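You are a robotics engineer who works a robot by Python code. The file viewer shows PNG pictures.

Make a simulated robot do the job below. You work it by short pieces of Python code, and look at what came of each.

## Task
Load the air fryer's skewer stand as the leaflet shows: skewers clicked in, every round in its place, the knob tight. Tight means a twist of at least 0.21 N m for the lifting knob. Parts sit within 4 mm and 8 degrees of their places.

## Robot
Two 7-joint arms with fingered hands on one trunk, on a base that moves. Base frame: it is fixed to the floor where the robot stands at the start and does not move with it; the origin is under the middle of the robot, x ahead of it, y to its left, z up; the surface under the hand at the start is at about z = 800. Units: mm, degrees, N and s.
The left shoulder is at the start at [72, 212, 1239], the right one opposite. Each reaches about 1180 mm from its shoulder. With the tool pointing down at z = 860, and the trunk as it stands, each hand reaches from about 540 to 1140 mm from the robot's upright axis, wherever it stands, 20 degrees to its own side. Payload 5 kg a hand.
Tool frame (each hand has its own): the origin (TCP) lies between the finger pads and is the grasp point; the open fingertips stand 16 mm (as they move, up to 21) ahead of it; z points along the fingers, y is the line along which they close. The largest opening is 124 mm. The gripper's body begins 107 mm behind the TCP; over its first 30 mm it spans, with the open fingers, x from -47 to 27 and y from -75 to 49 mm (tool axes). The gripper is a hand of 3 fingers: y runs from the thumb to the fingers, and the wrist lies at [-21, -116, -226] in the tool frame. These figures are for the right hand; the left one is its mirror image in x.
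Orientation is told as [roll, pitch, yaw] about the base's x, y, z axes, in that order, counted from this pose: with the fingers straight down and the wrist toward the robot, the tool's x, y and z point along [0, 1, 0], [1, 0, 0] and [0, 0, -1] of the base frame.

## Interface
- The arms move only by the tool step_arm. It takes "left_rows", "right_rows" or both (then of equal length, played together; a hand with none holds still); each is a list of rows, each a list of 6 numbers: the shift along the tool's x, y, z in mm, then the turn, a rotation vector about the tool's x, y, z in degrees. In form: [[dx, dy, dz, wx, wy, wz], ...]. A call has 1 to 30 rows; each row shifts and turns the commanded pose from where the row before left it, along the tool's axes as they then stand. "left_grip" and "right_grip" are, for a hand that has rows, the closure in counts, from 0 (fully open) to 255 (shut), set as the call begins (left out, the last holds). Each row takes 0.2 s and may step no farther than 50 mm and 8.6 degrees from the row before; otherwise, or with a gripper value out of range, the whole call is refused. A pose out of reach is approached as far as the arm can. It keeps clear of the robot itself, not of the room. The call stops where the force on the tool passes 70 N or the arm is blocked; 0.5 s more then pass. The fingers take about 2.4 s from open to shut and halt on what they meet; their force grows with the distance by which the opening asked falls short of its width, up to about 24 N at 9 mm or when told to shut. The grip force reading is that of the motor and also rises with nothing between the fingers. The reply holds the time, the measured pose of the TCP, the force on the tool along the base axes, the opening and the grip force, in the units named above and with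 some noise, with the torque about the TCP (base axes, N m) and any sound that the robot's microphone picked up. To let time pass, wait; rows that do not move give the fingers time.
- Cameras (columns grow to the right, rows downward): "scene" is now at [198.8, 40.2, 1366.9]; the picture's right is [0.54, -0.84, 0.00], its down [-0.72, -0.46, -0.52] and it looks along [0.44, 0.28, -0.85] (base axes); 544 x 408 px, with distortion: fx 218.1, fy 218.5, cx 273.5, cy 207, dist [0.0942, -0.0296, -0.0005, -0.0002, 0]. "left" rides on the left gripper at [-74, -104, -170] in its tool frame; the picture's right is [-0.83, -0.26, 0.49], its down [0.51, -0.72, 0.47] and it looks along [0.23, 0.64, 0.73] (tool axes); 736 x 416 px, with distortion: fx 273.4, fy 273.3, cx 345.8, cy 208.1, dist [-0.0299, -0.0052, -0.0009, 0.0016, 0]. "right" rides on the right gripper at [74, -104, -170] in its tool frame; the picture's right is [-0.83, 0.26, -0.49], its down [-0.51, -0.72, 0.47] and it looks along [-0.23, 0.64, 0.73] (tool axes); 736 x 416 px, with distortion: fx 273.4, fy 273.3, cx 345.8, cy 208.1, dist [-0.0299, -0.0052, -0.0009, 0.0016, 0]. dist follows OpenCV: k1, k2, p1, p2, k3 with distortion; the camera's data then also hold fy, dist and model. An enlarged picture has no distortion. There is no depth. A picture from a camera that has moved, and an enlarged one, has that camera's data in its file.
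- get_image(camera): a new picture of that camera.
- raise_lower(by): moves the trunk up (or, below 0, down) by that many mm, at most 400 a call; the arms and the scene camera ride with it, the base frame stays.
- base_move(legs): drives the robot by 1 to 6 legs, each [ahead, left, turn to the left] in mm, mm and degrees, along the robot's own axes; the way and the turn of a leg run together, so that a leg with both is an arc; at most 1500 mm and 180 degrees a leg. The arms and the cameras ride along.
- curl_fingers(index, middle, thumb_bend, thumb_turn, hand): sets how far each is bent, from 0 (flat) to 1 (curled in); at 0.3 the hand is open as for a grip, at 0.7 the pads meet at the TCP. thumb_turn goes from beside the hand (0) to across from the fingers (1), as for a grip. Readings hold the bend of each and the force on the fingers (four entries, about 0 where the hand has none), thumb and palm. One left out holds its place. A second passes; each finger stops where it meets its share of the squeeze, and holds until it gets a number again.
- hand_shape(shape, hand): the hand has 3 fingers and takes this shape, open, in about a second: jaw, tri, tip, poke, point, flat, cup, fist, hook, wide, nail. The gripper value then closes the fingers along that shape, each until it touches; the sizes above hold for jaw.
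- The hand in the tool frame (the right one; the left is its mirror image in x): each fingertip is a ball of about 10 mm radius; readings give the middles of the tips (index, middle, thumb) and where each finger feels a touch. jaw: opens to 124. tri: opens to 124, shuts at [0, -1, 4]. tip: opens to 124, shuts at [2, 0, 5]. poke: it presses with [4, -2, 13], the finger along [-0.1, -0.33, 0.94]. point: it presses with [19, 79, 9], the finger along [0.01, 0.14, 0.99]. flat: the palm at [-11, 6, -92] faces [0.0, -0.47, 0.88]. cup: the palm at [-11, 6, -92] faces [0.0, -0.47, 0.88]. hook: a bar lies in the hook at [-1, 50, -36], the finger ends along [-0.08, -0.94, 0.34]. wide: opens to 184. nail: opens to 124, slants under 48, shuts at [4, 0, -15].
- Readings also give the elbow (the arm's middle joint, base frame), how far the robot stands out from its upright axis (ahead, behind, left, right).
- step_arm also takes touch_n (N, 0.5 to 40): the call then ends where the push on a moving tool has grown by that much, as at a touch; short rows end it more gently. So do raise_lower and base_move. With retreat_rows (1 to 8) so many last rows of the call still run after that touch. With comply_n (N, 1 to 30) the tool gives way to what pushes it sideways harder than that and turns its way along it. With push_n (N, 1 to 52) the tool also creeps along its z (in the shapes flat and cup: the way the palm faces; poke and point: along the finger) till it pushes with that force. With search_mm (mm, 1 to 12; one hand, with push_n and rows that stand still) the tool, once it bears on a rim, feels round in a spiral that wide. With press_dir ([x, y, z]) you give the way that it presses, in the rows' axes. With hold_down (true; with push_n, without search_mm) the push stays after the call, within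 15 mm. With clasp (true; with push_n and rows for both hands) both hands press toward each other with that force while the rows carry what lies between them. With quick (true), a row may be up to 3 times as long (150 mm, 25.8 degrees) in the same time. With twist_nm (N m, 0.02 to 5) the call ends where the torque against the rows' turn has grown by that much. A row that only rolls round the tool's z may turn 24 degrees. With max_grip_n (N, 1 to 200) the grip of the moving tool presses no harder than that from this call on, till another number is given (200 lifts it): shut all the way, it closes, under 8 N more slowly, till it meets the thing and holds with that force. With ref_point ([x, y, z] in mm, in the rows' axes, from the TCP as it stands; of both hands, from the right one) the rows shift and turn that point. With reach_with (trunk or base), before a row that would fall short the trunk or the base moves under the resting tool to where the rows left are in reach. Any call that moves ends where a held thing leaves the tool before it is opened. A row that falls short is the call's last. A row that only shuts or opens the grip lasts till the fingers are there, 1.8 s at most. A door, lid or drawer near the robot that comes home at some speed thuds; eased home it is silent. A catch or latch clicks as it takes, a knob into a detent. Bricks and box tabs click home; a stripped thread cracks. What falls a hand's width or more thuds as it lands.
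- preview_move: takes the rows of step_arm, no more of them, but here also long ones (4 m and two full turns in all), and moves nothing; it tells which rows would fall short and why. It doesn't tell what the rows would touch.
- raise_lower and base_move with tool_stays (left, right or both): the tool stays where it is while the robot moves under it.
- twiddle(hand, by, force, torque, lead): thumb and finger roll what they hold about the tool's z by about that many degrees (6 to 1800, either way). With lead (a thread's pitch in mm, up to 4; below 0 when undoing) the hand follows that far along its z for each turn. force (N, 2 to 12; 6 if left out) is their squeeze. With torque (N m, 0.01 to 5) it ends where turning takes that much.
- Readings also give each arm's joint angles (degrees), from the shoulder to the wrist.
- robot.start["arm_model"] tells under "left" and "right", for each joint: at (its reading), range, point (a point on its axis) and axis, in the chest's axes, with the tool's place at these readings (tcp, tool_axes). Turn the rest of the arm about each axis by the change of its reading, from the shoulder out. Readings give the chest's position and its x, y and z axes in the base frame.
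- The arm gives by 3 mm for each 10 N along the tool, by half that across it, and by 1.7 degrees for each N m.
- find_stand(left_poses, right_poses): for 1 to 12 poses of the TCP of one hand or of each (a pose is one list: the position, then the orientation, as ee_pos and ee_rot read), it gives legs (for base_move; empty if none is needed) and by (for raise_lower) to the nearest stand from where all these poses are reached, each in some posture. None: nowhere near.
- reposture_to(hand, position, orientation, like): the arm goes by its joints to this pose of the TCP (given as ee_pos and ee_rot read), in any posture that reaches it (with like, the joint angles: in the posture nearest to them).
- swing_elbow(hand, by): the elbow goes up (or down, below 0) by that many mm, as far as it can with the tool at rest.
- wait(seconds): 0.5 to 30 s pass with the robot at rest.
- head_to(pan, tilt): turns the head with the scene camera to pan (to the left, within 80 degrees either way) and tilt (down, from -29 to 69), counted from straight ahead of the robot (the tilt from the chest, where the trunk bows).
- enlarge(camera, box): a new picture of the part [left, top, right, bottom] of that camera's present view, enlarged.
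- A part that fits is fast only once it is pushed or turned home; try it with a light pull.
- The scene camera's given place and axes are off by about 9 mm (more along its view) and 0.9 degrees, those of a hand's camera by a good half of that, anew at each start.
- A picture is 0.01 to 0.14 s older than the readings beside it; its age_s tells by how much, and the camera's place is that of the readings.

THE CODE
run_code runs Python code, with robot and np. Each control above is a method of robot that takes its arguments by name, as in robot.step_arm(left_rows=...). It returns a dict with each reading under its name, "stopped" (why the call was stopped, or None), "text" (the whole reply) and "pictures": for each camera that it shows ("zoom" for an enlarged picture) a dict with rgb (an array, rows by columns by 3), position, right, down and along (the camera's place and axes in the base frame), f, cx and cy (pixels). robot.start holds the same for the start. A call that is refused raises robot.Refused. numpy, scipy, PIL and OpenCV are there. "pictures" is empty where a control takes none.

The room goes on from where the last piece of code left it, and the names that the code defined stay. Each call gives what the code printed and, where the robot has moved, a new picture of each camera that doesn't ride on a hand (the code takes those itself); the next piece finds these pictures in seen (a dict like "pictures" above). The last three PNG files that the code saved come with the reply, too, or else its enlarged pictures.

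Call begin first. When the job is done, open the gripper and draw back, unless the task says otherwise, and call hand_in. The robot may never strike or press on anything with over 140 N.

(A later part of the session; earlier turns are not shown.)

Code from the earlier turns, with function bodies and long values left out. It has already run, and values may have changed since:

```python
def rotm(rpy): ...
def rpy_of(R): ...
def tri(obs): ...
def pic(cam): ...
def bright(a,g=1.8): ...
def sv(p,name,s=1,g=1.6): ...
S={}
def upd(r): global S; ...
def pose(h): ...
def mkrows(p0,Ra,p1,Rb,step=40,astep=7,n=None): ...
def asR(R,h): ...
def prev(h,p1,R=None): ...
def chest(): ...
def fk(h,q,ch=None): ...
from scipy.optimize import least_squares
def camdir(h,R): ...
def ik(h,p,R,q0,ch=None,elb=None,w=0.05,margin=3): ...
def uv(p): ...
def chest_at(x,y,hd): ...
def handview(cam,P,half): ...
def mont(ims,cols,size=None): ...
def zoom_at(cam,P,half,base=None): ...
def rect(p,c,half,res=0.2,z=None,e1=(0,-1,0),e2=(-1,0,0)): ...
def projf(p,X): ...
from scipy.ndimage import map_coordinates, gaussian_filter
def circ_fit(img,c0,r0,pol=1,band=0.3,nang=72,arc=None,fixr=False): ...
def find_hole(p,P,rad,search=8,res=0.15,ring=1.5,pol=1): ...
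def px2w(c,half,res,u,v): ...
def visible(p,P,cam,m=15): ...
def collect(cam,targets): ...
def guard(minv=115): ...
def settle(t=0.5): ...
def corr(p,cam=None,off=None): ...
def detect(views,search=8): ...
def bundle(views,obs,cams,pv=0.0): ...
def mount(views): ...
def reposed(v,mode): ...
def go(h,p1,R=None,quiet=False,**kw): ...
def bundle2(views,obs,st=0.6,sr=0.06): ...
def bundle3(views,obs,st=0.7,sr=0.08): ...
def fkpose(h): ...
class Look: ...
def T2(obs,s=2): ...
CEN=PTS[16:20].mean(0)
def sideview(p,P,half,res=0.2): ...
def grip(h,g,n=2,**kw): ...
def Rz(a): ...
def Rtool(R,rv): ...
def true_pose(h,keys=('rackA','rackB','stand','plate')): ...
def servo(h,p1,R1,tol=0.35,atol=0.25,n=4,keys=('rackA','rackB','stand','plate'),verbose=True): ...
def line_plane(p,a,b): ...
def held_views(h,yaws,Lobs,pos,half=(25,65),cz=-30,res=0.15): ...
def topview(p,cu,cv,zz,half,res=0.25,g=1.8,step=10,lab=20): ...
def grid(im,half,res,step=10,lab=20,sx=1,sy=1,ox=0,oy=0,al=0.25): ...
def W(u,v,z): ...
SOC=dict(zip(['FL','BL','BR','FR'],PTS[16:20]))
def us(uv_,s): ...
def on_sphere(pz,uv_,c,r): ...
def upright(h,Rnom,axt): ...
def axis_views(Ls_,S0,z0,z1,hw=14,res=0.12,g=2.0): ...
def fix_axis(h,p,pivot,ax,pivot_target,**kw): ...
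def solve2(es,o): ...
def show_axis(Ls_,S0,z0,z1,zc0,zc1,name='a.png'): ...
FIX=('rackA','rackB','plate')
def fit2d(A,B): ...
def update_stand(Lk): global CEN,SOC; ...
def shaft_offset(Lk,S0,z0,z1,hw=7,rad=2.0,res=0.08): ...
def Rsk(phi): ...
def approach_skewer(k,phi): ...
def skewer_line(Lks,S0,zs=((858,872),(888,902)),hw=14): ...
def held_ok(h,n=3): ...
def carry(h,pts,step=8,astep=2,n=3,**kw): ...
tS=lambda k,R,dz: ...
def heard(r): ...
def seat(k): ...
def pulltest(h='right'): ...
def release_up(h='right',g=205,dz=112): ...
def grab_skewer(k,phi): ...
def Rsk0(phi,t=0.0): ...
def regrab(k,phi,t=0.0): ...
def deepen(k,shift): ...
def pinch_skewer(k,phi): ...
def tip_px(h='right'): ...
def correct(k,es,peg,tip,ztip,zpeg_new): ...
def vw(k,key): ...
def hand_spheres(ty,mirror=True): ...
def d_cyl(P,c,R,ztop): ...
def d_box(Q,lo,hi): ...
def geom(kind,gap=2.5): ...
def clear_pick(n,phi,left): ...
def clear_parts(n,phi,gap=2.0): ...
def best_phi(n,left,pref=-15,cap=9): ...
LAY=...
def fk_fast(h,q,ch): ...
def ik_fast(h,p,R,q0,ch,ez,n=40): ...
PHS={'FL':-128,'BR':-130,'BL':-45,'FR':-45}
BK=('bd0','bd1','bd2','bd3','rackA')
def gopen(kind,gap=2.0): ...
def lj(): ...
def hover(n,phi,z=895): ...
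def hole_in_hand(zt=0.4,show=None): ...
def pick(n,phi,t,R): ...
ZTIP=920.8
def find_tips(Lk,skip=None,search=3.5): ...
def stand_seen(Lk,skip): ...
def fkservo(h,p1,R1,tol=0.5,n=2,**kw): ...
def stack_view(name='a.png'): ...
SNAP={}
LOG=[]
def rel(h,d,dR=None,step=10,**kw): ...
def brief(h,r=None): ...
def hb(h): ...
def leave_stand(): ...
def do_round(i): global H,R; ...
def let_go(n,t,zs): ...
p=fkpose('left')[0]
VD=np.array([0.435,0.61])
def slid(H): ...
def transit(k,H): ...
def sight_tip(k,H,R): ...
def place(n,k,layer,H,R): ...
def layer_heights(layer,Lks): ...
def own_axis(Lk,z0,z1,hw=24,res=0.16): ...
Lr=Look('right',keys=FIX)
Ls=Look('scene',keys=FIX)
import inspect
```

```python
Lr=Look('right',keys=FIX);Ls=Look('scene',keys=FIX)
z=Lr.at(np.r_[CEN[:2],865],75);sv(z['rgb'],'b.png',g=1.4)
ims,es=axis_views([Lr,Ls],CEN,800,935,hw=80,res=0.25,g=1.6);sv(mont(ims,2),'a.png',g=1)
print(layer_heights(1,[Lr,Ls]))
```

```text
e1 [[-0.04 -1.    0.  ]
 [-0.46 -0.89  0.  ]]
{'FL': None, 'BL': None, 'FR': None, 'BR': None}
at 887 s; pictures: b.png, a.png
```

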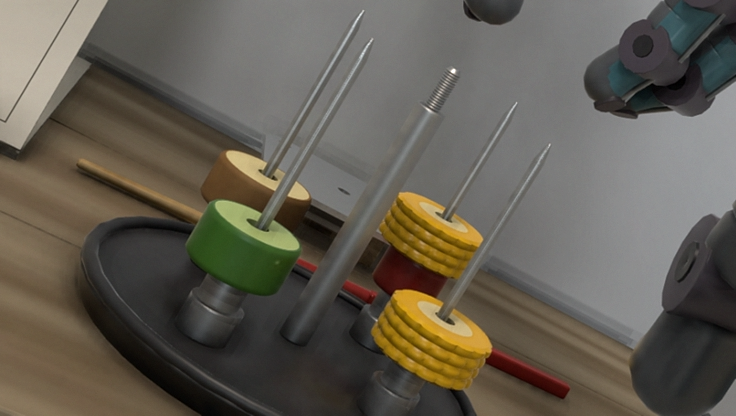

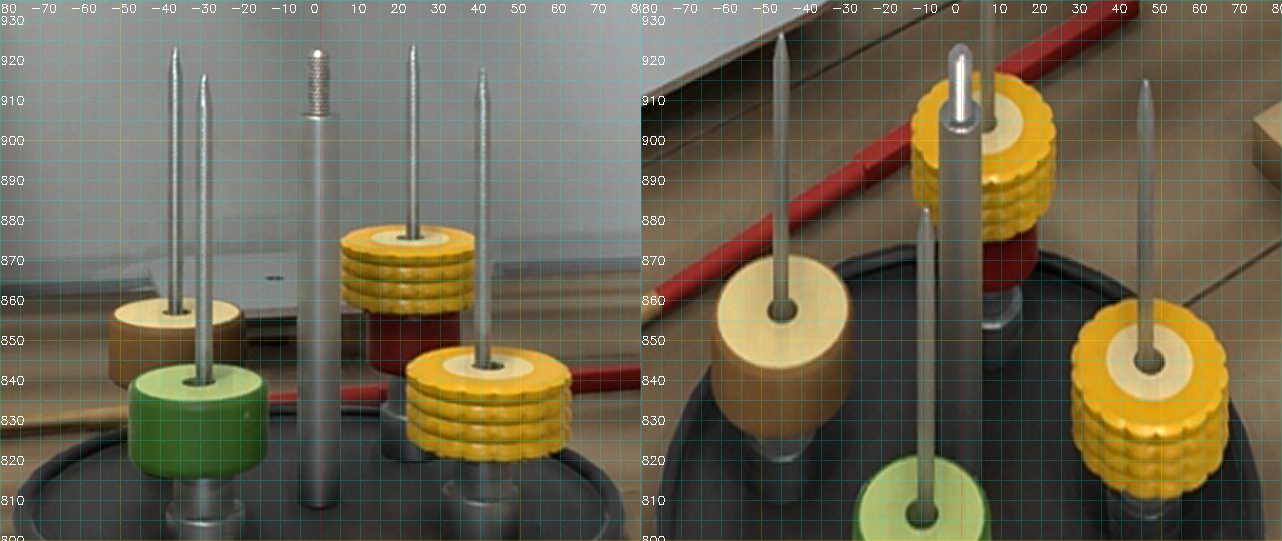

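```python
print(SNAP)
c=np.r_[SOC['BR'][:2],0]
ims,es=axis_views([Lr,Ls],c,820,890,hw=30,res=0.1,g=1.6);sv(mont(ims,2),'a.png',g=1)
```

```text
{'c4': ['heard: pop'], 'r2': ['heard: pop'], 'g1': ['heard: pop'], 'c1': []}
e1 [[-0.1  -1.    0.  ]
 [-0.47 -0.89  0.  ]]
at 887 s; pictures: a.png
```

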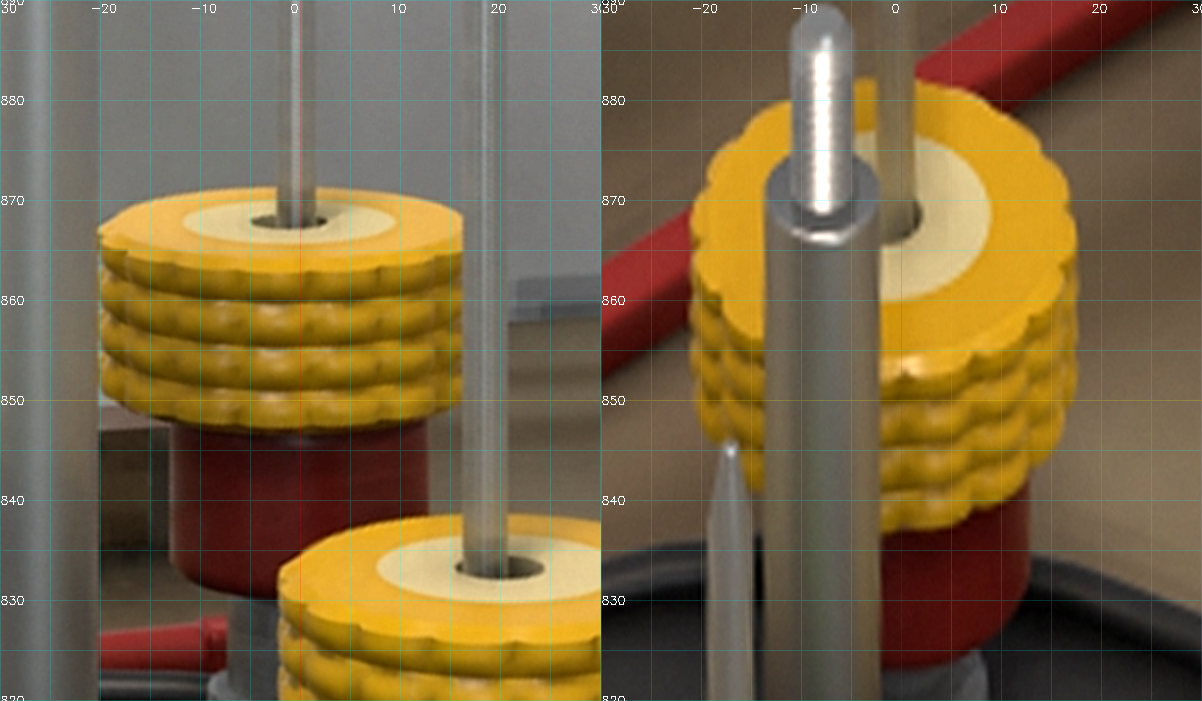

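```python
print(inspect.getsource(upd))
ALLS=[]
_upd0=upd
def upd(r):
    x=_upd0(r)
    try:
        for l in heard(r): ALLS.append((r.get('t'),l,np.round(r.get('left_ee_pos'),1).tolist()))
    except Exception as e: print('log',e)
    return x
do_round(5);print(ALLS)
```

```text
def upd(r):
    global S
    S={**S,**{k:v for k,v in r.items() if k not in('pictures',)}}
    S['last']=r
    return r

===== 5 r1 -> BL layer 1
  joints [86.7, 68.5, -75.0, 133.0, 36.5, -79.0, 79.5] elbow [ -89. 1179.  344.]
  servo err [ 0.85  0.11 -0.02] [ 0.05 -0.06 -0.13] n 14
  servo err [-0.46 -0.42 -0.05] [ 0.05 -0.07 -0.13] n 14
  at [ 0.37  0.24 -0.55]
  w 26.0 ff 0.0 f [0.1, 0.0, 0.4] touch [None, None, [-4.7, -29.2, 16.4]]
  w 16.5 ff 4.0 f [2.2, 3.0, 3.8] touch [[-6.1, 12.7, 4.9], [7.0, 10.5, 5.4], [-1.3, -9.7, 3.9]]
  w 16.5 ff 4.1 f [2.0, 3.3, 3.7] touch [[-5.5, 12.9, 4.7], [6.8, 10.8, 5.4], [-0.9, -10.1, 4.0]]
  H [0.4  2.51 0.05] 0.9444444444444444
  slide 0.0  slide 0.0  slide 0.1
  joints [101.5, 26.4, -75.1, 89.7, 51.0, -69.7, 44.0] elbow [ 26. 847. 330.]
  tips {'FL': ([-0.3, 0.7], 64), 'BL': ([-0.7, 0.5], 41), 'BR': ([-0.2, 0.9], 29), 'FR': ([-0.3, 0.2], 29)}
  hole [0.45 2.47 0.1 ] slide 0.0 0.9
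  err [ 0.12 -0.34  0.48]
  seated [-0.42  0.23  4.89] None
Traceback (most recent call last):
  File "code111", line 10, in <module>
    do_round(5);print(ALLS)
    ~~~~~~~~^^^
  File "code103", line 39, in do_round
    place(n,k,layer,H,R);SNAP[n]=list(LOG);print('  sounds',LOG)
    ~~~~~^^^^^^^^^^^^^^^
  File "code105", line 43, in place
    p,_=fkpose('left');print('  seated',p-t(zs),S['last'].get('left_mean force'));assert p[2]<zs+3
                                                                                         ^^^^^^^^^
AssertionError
at 923 s; pictures: scene, 1951_zoom.png, 1952_zoom.png, 1954_zoom.png
```

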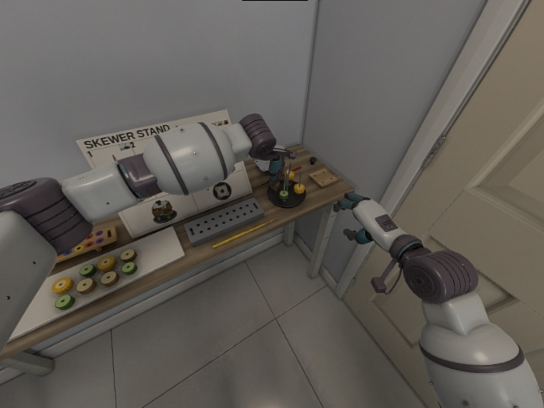

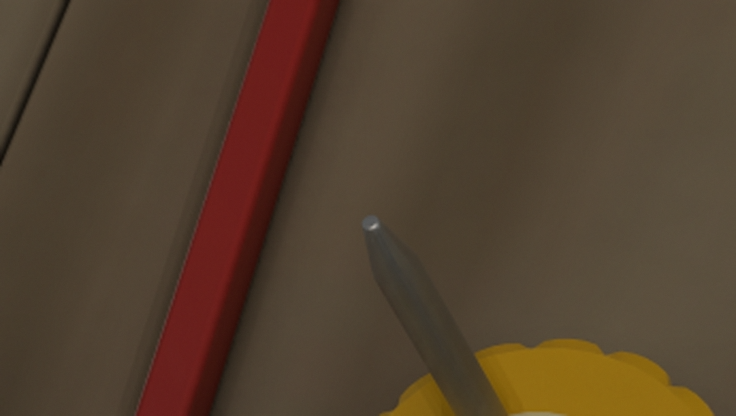

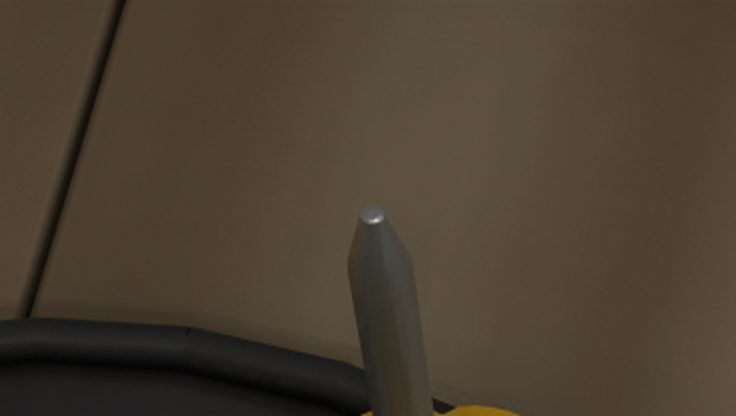

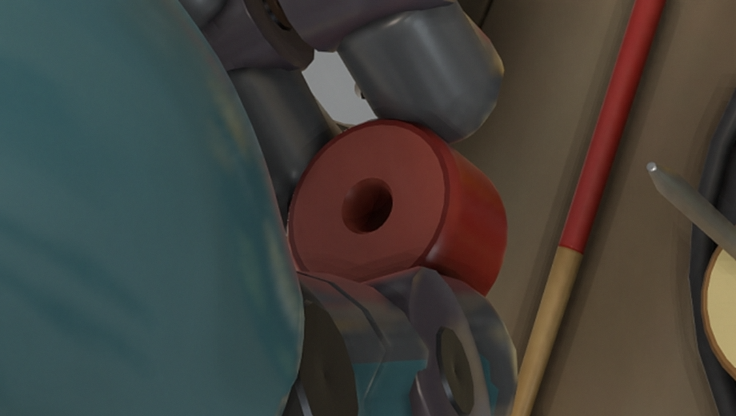

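```python
print(ALLS,LOG);hb('left');print(S['last']['text'][:700])
Lr=Look('right',keys=FIX);Ls=Look('scene',keys=FIX)
c=np.r_[SOC['BL'][:2],0]
ims,es=axis_views([Lr,Ls],c,820,900,hw=35,res=0.12,g=1.6);sv(mont(ims,2),'a.png',g=1)
z=Lr.at(np.r_[CEN[:2],865],75);sv(z['rgb'],'b.png',g=1.4)
```

```text
[(917.9, 'heard: pop', [531.7, 70.0, 928.1])] ['heard: pop']
  w 16.0 ff 6.0 f [3.1, 3.4, 4.4] touch [[-6.3, 12.2, 4.8], [9.0, 10.8, 5.0], [-0.4, -10.3, 3.9]]
t: 923.2
left_ee_pos: [531.2, 68.6, 874.4]
left_ee_rot: [-0.1, 0.0, -36.9]
left_wrist_force: [-0.2, 0.1, 0.1]
left_wrist_torque: [0.0, -0.01, 0.02]
left_grip_width: 16.0
left_finger_force: 6.0
left_shape: tri
left_bend: [0.65, 0.66, 0.65, 1.0]
left_finger forces: [3.1, 3.4, 0.0, 0.0, 4.4, 0.0]
left_fingertips: [[-12.4, 18.3, 5.0], [12.9, 17.1, 5.0], [0.3, -19.1, 4.8]]
left_touch: [[-6.3, 12.2, 4.8], [9.0, 10.8, 5.0], [-0.4, -10.3, 3.9]]
left_joint angles: [97.5, 24.1, -78.2, 88.5, 45.5, -65.9, 47.4]
left_elbow: [334.6, 580.7, 1090.2]
right_ee_pos: [255.9, -36.4, 899.7]
right_ee_rot: [0.0, -40.0, -2.4]
right_wrist_force: [0.9, 0.4, 0.5]
right_wrist_torque: [-0.01, 0.01, -0.02]
right_grip_widt
e1 [[ 0.04 -1.    0.  ]
 [-0.39 -0.92  0.  ]]
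at 923 s; pictures: a.png, b.png
```

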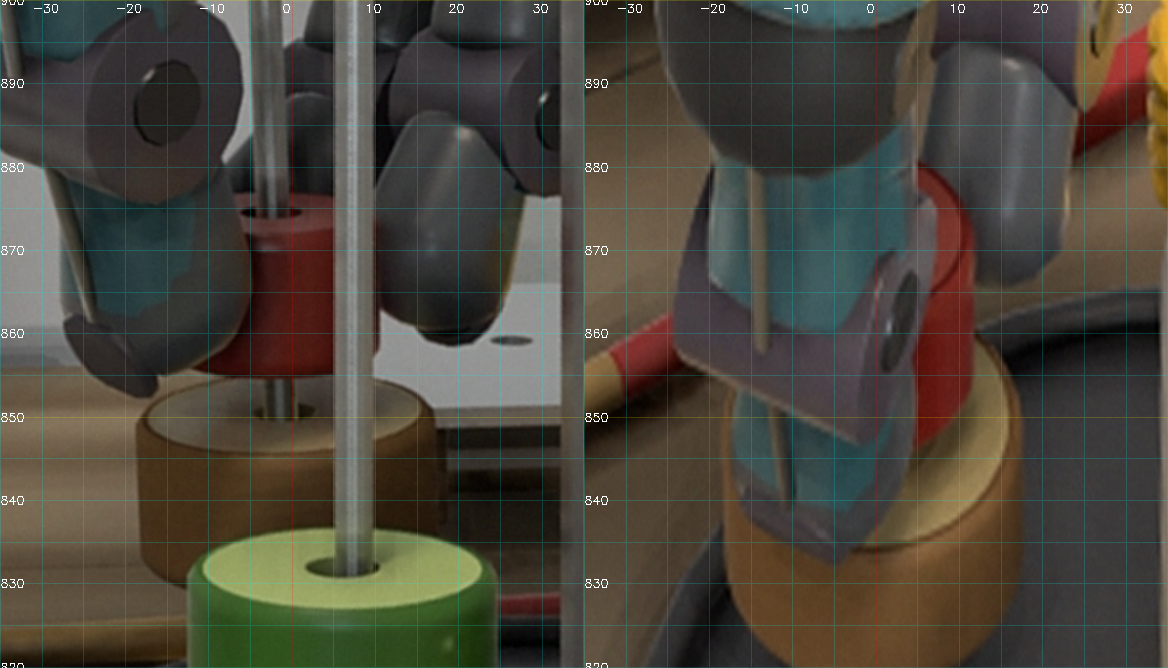

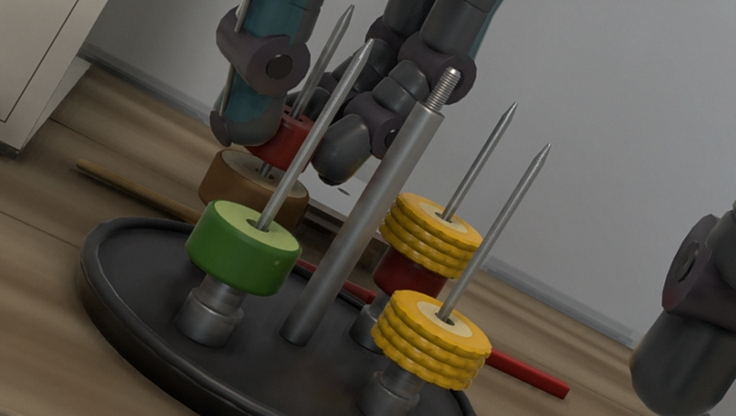

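```python
import types,linecache
fs=[k for k,v in globals().items() if isinstance(v,types.FunctionType)]
ks=[k for k in linecache.cache if k.startswith('code')]
print(fs)
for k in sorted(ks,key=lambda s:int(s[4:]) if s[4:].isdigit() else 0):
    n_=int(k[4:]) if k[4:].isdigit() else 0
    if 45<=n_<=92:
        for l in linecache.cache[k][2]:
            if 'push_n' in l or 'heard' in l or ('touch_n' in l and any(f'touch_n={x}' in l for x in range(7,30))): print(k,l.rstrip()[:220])
```

```text
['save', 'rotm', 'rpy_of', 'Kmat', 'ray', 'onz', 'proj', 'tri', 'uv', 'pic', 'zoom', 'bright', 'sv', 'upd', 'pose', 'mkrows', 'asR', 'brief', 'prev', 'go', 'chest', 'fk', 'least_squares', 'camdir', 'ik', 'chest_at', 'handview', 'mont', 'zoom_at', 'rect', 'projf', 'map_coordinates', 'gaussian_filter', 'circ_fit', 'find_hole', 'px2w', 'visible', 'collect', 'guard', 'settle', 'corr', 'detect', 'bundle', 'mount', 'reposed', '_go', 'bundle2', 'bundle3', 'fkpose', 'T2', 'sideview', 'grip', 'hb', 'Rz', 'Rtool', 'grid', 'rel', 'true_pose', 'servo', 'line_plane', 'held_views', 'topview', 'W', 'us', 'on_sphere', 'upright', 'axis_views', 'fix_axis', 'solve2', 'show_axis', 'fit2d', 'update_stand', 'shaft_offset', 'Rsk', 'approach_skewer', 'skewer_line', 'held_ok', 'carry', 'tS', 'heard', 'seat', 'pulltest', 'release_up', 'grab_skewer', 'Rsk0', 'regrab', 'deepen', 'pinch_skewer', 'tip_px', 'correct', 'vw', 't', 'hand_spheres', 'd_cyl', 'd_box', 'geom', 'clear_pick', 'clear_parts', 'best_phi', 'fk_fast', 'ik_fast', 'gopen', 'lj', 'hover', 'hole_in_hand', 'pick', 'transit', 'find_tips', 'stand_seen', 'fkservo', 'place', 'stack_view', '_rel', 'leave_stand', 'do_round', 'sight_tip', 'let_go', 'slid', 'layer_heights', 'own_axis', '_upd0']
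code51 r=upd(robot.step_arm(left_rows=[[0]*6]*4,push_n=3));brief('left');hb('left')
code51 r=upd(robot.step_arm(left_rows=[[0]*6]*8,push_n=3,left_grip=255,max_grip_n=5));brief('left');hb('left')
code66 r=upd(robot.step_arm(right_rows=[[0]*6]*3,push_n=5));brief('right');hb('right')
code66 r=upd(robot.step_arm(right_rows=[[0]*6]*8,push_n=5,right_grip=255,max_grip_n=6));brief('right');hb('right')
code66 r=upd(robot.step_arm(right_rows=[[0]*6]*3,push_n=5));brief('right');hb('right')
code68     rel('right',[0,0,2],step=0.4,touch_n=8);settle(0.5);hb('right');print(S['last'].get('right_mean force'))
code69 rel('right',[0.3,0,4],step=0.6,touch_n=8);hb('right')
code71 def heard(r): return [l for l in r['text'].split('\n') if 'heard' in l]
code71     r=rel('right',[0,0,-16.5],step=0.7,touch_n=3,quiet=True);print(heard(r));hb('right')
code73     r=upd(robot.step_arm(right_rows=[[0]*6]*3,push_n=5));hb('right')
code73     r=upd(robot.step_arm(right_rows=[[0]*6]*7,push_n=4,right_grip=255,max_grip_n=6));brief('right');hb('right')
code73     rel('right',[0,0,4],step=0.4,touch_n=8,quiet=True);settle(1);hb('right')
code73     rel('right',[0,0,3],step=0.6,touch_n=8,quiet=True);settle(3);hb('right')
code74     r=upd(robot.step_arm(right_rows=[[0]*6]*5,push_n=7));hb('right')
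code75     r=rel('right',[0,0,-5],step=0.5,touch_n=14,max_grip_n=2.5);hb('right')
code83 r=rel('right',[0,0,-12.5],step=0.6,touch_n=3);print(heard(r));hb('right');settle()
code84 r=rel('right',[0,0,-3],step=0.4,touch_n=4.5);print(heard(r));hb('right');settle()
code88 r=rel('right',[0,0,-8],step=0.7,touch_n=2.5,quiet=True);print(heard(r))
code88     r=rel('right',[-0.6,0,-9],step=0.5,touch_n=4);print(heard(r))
at 923 s; pictures: none, as the robot has not moved
```

```python
p,R_,Ll=true_pose('left',FIX);print('true',p,rpy_of(R_),'fk',fkpose('left')[0])
H2=np.array([0.45,2.47,0.1]);print('hole-soc',(p+R_@H2)[:2]-SOC['BL'][:2],(fkpose('left')[0]+R_@H2)[:2]-SOC['BL'][:2])
T=find_tips(Ll,search=5);print({m:((T[m][0]-np.r_[SOC[m][:2],ZTIP])[:2].round(1).tolist(),round(float(T[m][1]))) for m in T})
sv(Ll.full['rgb'],'b.png',1.5,1.5)
z=Ll.at(np.r_[SOC['BL'][:2],880],35);sv(z['rgb'],'a.png',1,1.8)
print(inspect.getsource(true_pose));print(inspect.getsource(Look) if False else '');print(FIX,BK)
```

```text
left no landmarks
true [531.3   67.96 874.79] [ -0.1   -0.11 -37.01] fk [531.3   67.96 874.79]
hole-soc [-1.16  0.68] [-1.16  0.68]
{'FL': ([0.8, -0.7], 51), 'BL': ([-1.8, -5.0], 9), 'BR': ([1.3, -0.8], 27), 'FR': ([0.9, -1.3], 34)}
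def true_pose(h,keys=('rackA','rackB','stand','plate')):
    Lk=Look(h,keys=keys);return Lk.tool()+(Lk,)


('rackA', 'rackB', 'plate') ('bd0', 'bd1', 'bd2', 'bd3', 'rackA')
at 923 s; pictures: b.png, a.png
```

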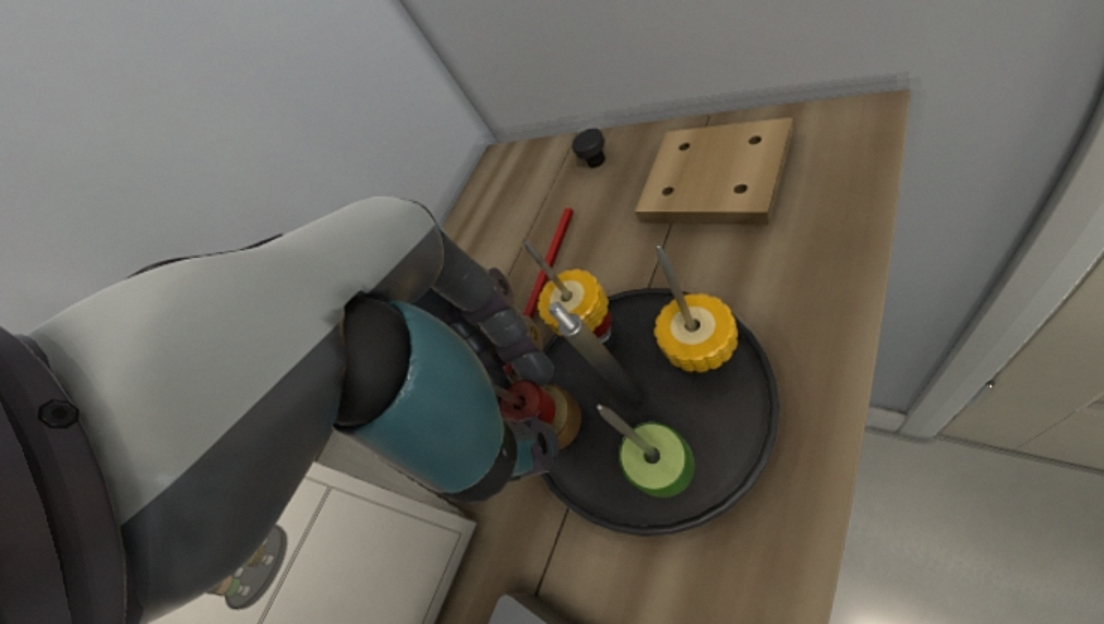

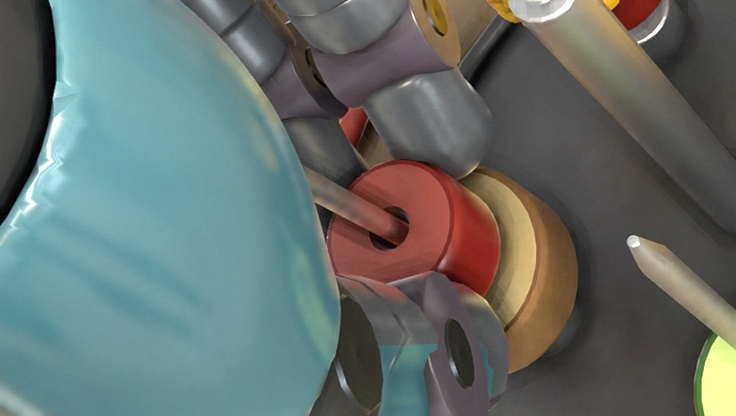

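```python
del LOG[:]
rel('left',[2.0,-1.7,-2],step=0.7,quiet=True);settle(1);print(fkpose('left')[0],S['last'].get('left_mean force'))
r=rel('left',[0,0,-4.0],step=0.5,touch_n=3,quiet=True);settle(1);print(fkpose('left')[0],S['last'].get('left_mean force'),ALLS[1:])
for j in range(5):
    if len(ALLS)>1: break
    r=rel('left',[0,0,-0.8],step=0.4,quiet=True);settle(0.7);F=S['last'].get('left_mean force');print(fkpose('left')[0],F,ALLS[1:]);hb('left')
    if F[2]>5.5: break
Lr=Look('right',keys=FIX);Ls=Look('scene',keys=FIX)
c=np.r_[SOC['BL'][:2],0]
ims,es=axis_views([Lr,Ls],c,810,930,hw=35,res=0.16,g=1.6);sv(mont(ims,2),'a.png',g=1)
```

```text
[533.26  67.02 870.84] [0.01, -0.06, 0.24]
[533.09  66.9  866.52] [-0.09, 0.21, -0.03] []
[533.09  66.9  866.52] [-0.11, 0.22, 0.08] []
  w 18.5 ff 6.0 f [3.2, 3.4, 4.9] touch [[-5.8, 11.7, 4.7], [7.3, 10.7, 4.2], [-0.2, -10.7, 2.6]]
[533.09  66.9  866.52] [-0.01, -0.1, -0.11] []
  w 18.5 ff 6.1 f [3.3, 3.4, 4.9] touch [[-7.1, 11.6, 4.5], [7.2, 11.3, 3.8], [-0.3, -10.1, 3.2]]
[532.85  67.18 865.29] [-0.06, -0.35, 1.13] []
  w 18.5 ff 6.3 f [3.2, 3.5, 5.0] touch [[-6.5, 11.9, 4.2], [8.1, 10.6, 4.3], [0.6, -9.9, 3.2]]
[532.74  67.19 865.46] [0.19, -0.26, 2.14] [(932.5, 'heard: snap', [532.1, 66.1, 865.7])]
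  w 18.6 ff 6.1 f [4.0, 3.7, 5.0] touch [[-6.0, 13.1, 5.7], [8.2, 10.8, 4.2], [0.2, -9.8, 2.4]]
e1 [[ 0.04 -1.    0.  ]
 [-0.39 -0.92  0.  ]]
at 933 s; pictures: scene, a.png
```

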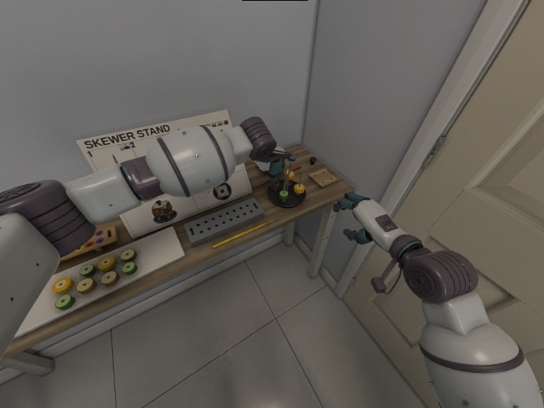

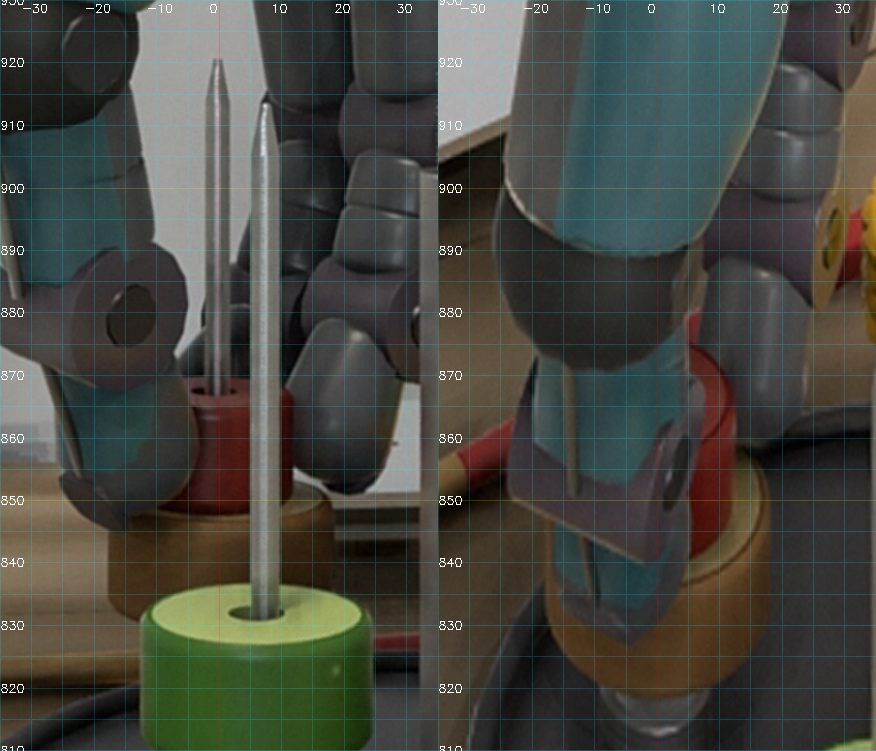

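```python
LAT={'BL':True,'FR':False,'FL':False,'BR':None}
n0=len(ALLS)
p=fkpose('left')[0];let_go('r1',lambda z:np.r_[p[:2],z],0);print(ALLS[n0:])
import re
for k in sorted(ks,key=lambda s:int(s[4:]) if s[4:].isdigit() else 0):
    src=''.join(linecache.cache[k][2])
    if 'class Look' in src: last=src
print(last[last.index('class Look'):][:2500])
Lr=Look('right',keys=FIX);z=Lr.at(np.r_[CEN[:2],865],75);sv(z['rgb'],'b.png',g=1.4)
```

```text
[]
at 940 s; pictures: scene, b.png
```

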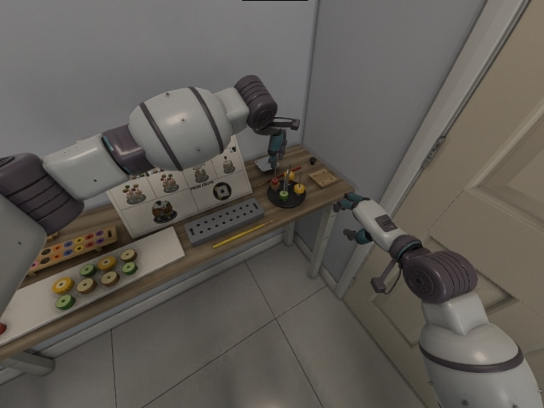

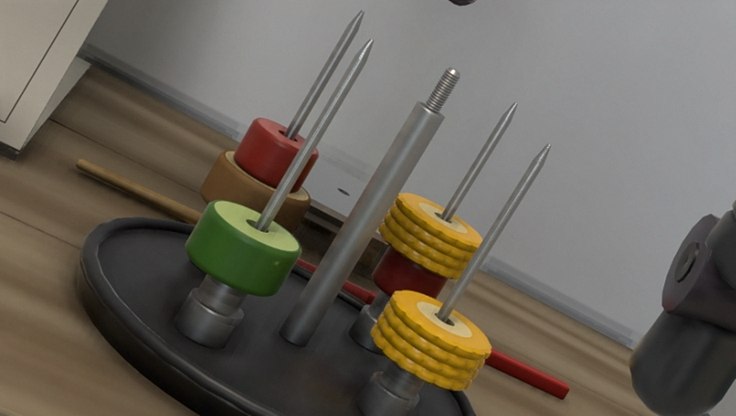

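```python
def frame_off(skip=None,verbose=True,thr=16):
    Lk=Look('left',refine=False);T=find_tips(Lk,skip=skip);cam=Lk.full['position']
    ob=[(np.r_[SOC[m][:2],ZTIP],T[m][0]) for m in T if T[m][1]>thr]
    def f(d):
        out=[]
        for P,X in ob:
            u=(X-cam)/np.linalg.norm(X-cam);v=P+d-cam;out+=list((v-(v@u)*u)/0.25)
        return np.r_[out,d[2]/1.2]
    if not ob: return None,T
    o=least_squares(f,np.zeros(3),loss='soft_l1')
    if verbose: print('  tips',{m:((T[m][0]-np.r_[SOC[m][:2],ZTIP])[:2].round(1).tolist(),round(float(T[m][1]))) for m in T},'-> d',o.x.round(2),'res %.2f'%(np.abs(o.fun[:-1]).max()*0.25))
    return o.x,T
k='BR';R=rotm([0,0,8.25+PHS[k]])
go('left',np.r_[CEN[:2],965]+[0,20,0],rotm([0,0,8.25-85]),step=15,astep=7,quiet=True,grip=242)
tB=lambda z,d=np.zeros(3):np.r_[SOC[k][:2],z]+d-R@[0,2.8,0]
go('left',tB(945),R,step=12,astep=7,quiet=True);settle();lj();print(S['left_fingertips'])
d,T=frame_off(skip=None);print(fkpose('left')[0]-tB(945))
Lr=Look('right',keys=FIX);Ls=Look('scene',keys=FIX)
ims,es=axis_views([Lr,Ls],np.r_[SOC[k][:2],0],850,970,hw=45,res=0.16,g=1.6);sv(mont(ims,2),'a.png',g=1)
sv(pic('left')['rgb'],'b.png',1.5,1.5)
```

```text
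joints [104.4, 5.1, -66.9, 44.3, 100.0, -81.9, -70.1] elbow [ -9. 674. 346.]
[[-13.1, 12.0, 4.7], [11.9, 11.9, 5.7], [-0.1, -13.9, 4.1]]
  tips {'FL': ([-0.7, -2.6], 55), 'BL': ([-0.3, -2.8], 48), 'BR': ([-3.1, 0.6], 7), 'FR': ([-0.5, -3.5], 22)} -> d [-0.26 -2.45  1.11] res 0.24
[ 0.87 -1.21  2.34]
e1 [[-0.1  -1.    0.  ]
 [-0.47 -0.88  0.  ]]
at 945 s; pictures: scene, a.png, b.png
```

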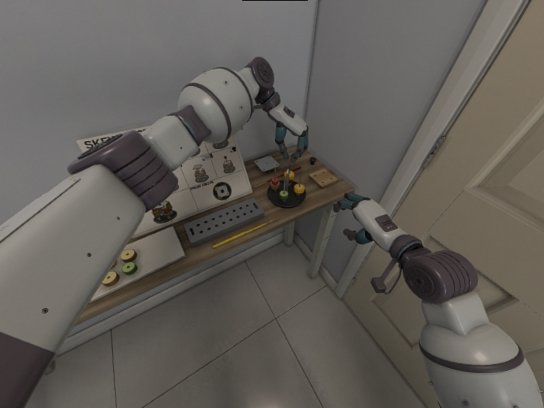

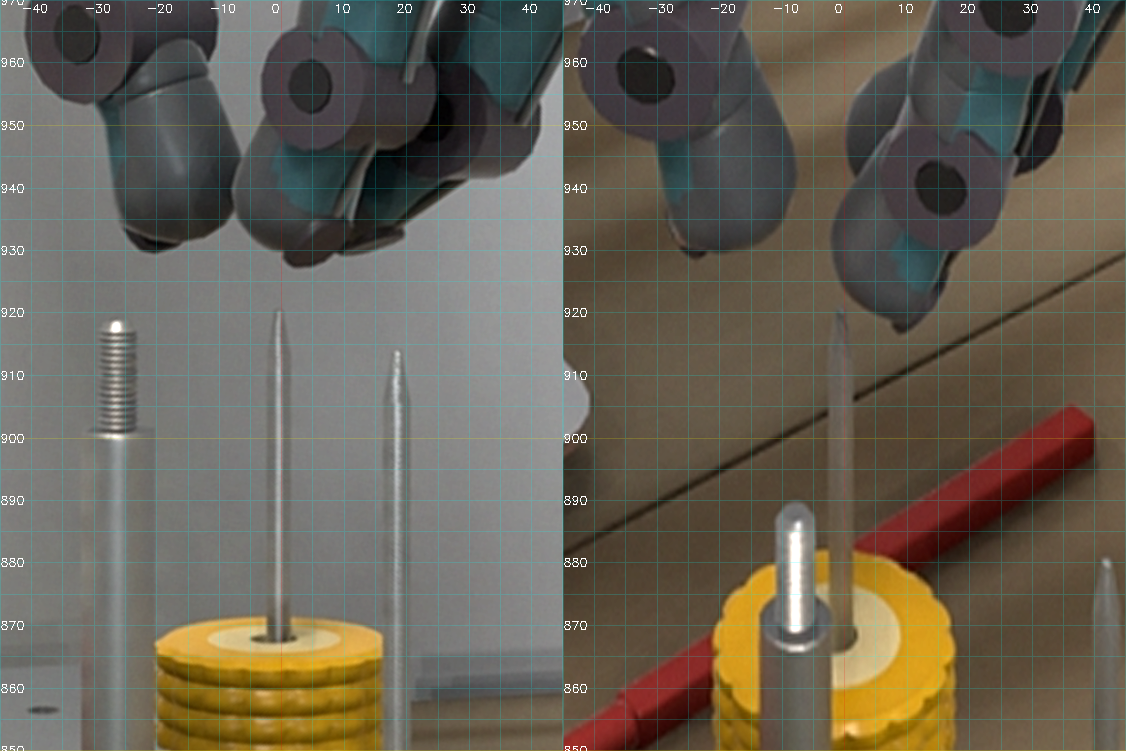

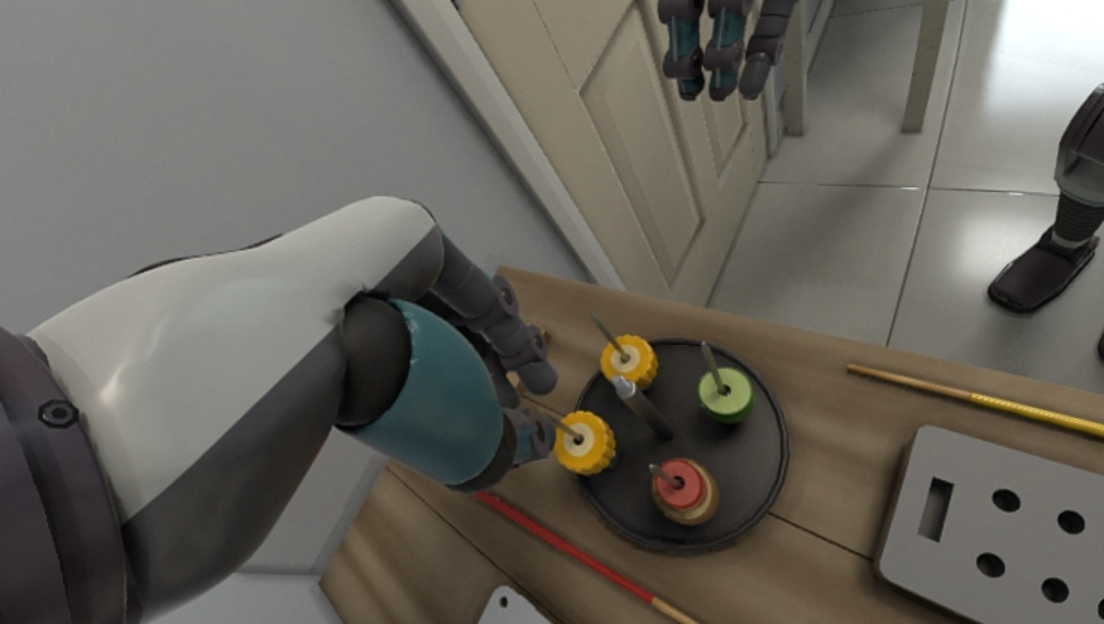

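```python
n0=len(ALLS)
grip('left',228);settle()
d,T=frame_off(skip='BR')
fkservo('left',tB(942,d),R,step=2,n=2,tol=0.7)
r=rel('left',tB(915,d)-fkpose('left')[0],step=3,touch_n=2.5,quiet=True);settle();d,T=frame_off(skip='BR')
r=rel('left',tB(890,d)-fkpose('left')[0],step=3,touch_n=2.5,quiet=True);settle();d,T=frame_off(skip='BR')
print(fkpose('left')[0]-tB(890,d),ALLS[n0:]);hb('left')
Lr=Look('right',keys=FIX);Ls=Look('scene',keys=FIX)
ims,es=axis_views([Lr,Ls],np.r_[SOC[k][:2],0],830,930,hw=45,res=0.16,g=1.6);sv(mont(ims,2),'a.png',g=1)
Ll=Look('left',refine=False);sv(Ll.at(np.r_[SOC[k][:2],880],35)['rgb'],'b.png',1,1.5)
```

```text
tips {'FL': ([1.3, 0.4], 50), 'BL': ([1.2, 0.1], 47), 'FR': ([1.3, -0.4], 33)} -> d [1.36 0.22 0.47] res 0.29
  tips {'FL': ([0.7, 0.1], 44), 'BL': ([0.4, -0.4], 47), 'FR': ([0.6, -0.6], 32)} -> d [ 0.57 -0.35 -0.02] res 0.33
  tips {'FL': ([1.6, 0.8], 36), 'BL': ([1.2, 0.5], 47), 'FR': ([1.6, 0.4], 27)} -> d [ 1.39  0.42 -0.2 ] res 0.22
[-0.7  -1.14 -1.03] []
  w 11.4 ff 0.0 f [0.0, 0.1, 0.0] touch None
e1 [[-0.1  -1.    0.  ]
 [-0.47 -0.88  0.  ]]
at 953 s; pictures: scene, a.png, b.png
```

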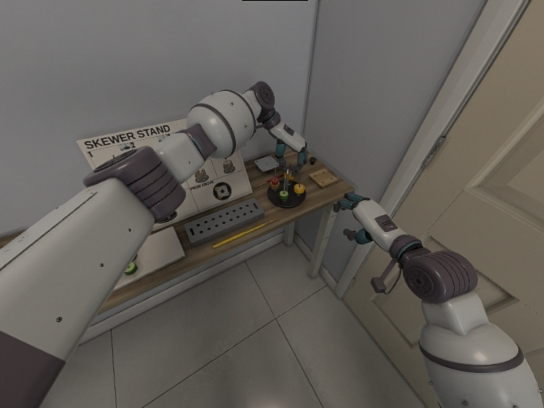

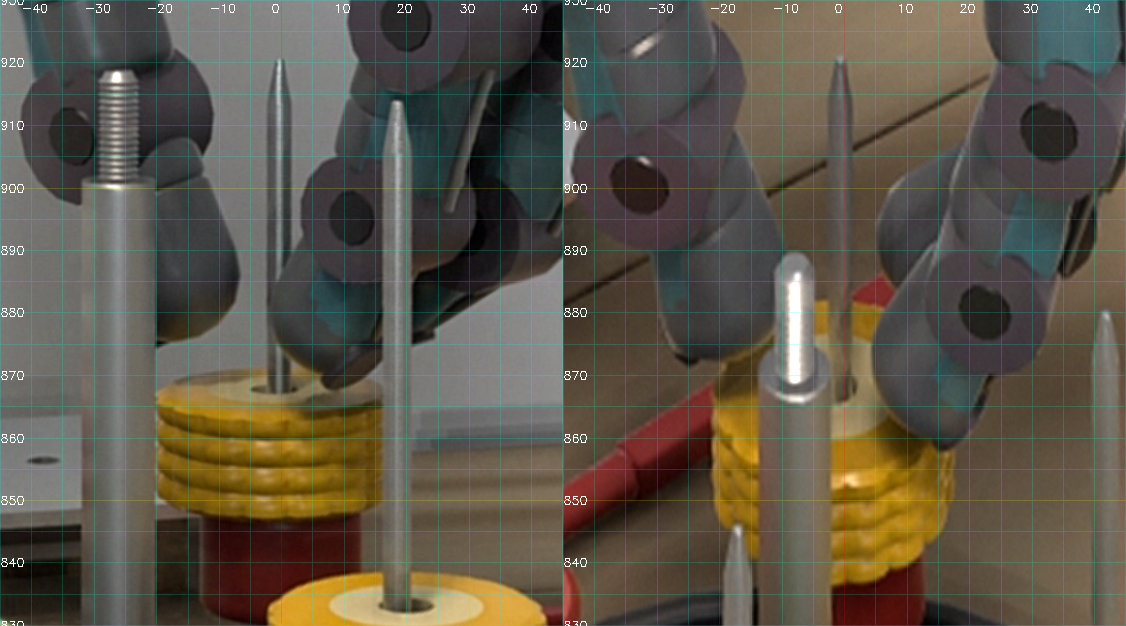

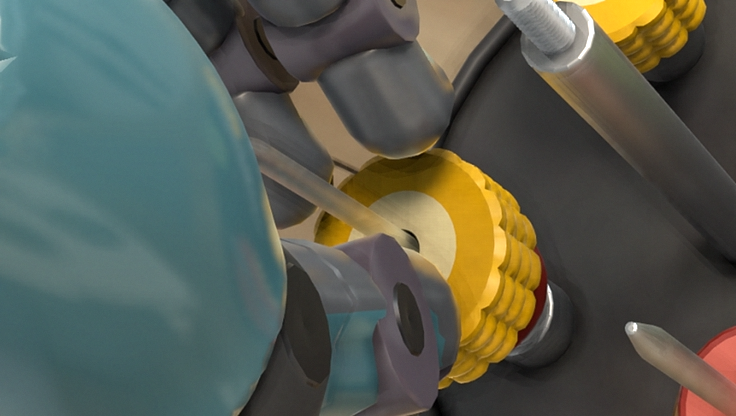

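```python
n0=len(ALLS)
grip('left',236);
r=rel('left',[0.7,1.1,-2],step=1,quiet=True)
r=rel('left',[0,0,-8],step=0.5,touch_n=3);settle(0.7);print(fkpose('left')[0]-tB(883,d),S['last'].get('left_mean force'),ALLS[n0:]);hb('left')
for j in range(3):
    F=S['last'].get('left_mean force')
    if len(ALLS)>n0 or F[2]>5: break
    rel('left',[0,0,-0.6],step=0.3,quiet=True);settle(0.7);print(fkpose('left')[0]-tB(883,d),S['last'].get('left_mean force'),ALLS[n0:]);hb('left')
Lr=Look('right',keys=FIX);Ls=Look('scene',keys=FIX)
ims,es=axis_views([Lr,Ls],np.r_[SOC[k][:2],0],830,930,hw=45,res=0.16,g=1.6);sv(mont(ims,2),'a.png',g=1)
```

```text
left t 957.4 [545.4, 4.3, 884.7] [0.1, -0.1, -121.8] F [-0.4, 0.1, 0.0] stop stopped in row 10 (left hand): the force on the tool changed by as muc ['heard: snap']
[-0.52 -0.52  2.38] [-0.3, 0.25, 0.53] [(957.4, 'heard: snap', [545.4, 4.3, 884.7])]
  w 10.0 ff 0.1 f [0.4, 0.0, 0.1] touch [[-7.4, 16.2, 16.2], None, None]
e1 [[-0.1  -1.    0.  ]
 [-0.47 -0.88  0.  ]]
at 958 s; pictures: scene, a.png
```

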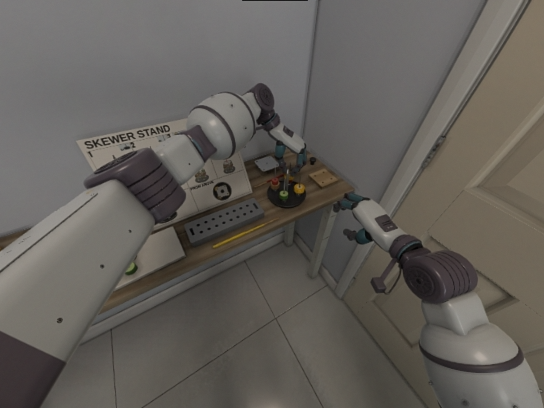

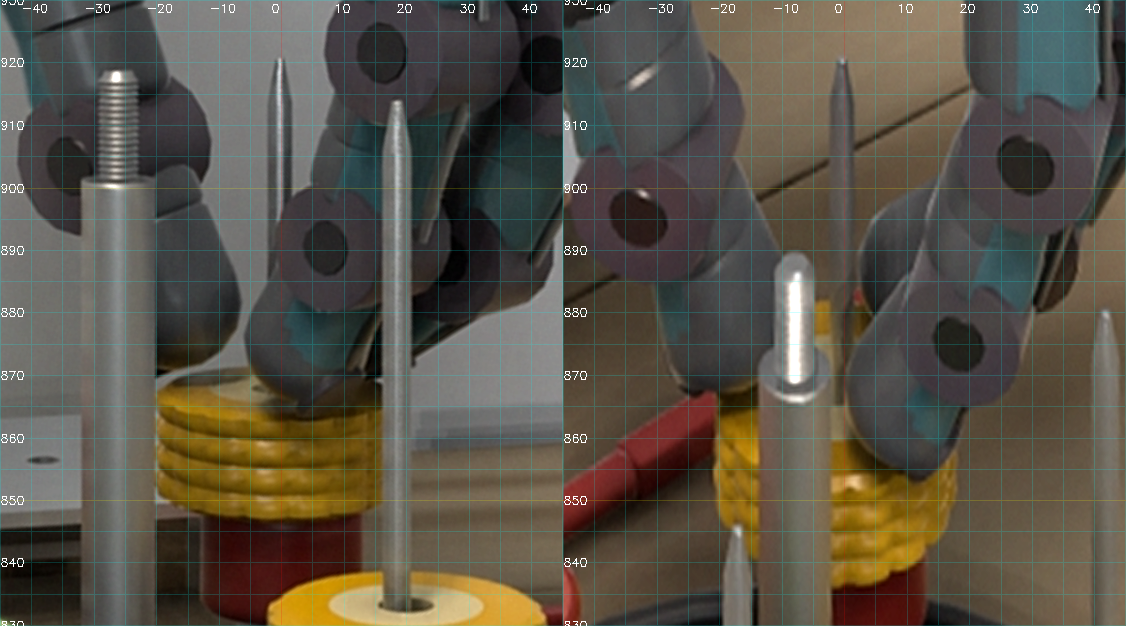

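```python
LAT['BR']=True
def track(k,n0):
    for t_,l,p_ in ALLS[n0:]:
        for w_ in re.findall(r'pop|snap',l): LAT[k]=(w_=='snap')
def up_out(k,R,d=np.zeros(3),y0=2.8,z=950):
    grip('left',226)
    p=fkpose('left')[0];r=rel('left',[0,0,z-p[2]],step=5,touch_n=3,quiet=True);assert not r['stopped']
def press_home(k,ztop,F=3):
    n0=len(ALLS);R=rotm([0,0,8.25+PHS[k]]);tB=lambda z,d=np.zeros(3):np.r_[SOC[k][:2],z]+d-R@[0,2.6,0]
    p=fkpose('left')[0];assert p[2]>944
    r=go('left',tB(952),R,step=12,astep=7,quiet=True,grip=226);assert 'out of reach' not in r['text'];settle()
    fkservo('left',tB(944),R,step=3,n=1,tol=0.7);settle()
    d,T=frame_off(skip=k);fkservo('left',tB(940,d),R,step=2,n=1,tol=0.7)
    for z in [z for z in (915,890) if z>ztop+30]+[ztop+23]:
        r=rel('left',tB(z,d)-fkpose('left')[0],step=3,touch_n=2.5,quiet=True);assert not r['stopped'];settle()
        d2,T=frame_off(skip=k);d=d if d2 is None else d2
    grip('left',236)
    r=rel('left',tB(ztop+20,d)-fkpose('left')[0],step=1,quiet=True)
    r=rel('left',[0,0,-9],step=0.5,touch_n=F);settle(0.7);print(fkpose('left')[0]-tB(ztop+16,d),S['last'].get('left_mean force'),ALLS[n0:]);hb('left')
    track(k,n0)
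    if not LAT[k]:
        r=rel('left',[0,0,-3],step=0.4,touch_n=F+1.5);settle(0.7);print(fkpose('left')[0]-tB(ztop+16,d),S['last'].get('left_mean force'),ALLS[n0:]);track(k,n0)
    rel('left',[0,0,4],step=1,quiet=True);up_out(k,R);track(k,n0);print(k,LAT,ALLS[n0:])
n0=len(ALLS);rel('left',[0,0,4],step=1,quiet=True);up_out('BR',R);print(ALLS[n0:])
press_home('FL',850.6)
Lr=Look('right',keys=FIX);z=Lr.at(np.r_[CEN[:2],865],75);sv(z['rgb'],'b.png',g=1.4)
```

```text
[]
  tips {'BL': ([0.3, -1.2], 45), 'BR': ([3.5, 1.8], 3), 'FR': ([0.5, 1.3], 2)} -> d [ 0.3  -1.22 -0.  ] res 0.00
  tips {'BL': ([0.5, -2.1], 30), 'BR': ([-1.6, -0.3], 4), 'FR': ([-2.2, -3.5], 2)} -> d [ 0.46 -2.1   0.  ] res 0.00
  tips {'BL': ([0.5, -0.7], 22), 'BR': ([0.2, -0.2], 29), 'FR': ([1.2, 3.5], 37)} -> d [ 1.74 -2.7  -2.55] res 1.43
  tips {'BL': ([1.0, -0.7], 18), 'BR': ([3.1, -2.3], 0), 'FR': ([-3.5, 2.2], 2)} -> d [ 1.02 -0.66 -0.  ] res 0.00
  left t 981.6 [473.5, 57.8, 865.3] [0.0, 0.2, -119.8] F [-0.4, -0.1, 1.3] stop stopped in row 14 (left hand): the force on the tool changed by as muc ['heard: snap']
[ 0.07 -0.16 -0.52] [-0.22, 0.23, 1.63] [(981.6, 'heard: snap', [473.5, 57.8, 865.3])]
  w 8.5 ff 0.1 f [0.3, 1.3, 0.1] touch [None, [7.8, 9.9, 14.8], None]
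FL {'BL': True, 'FR': False, 'FL': True, 'BR': True} [(981.6, 'heard: snap', [473.5, 57.8, 865.3])]
at 988 s; pictures: scene, b.png
```

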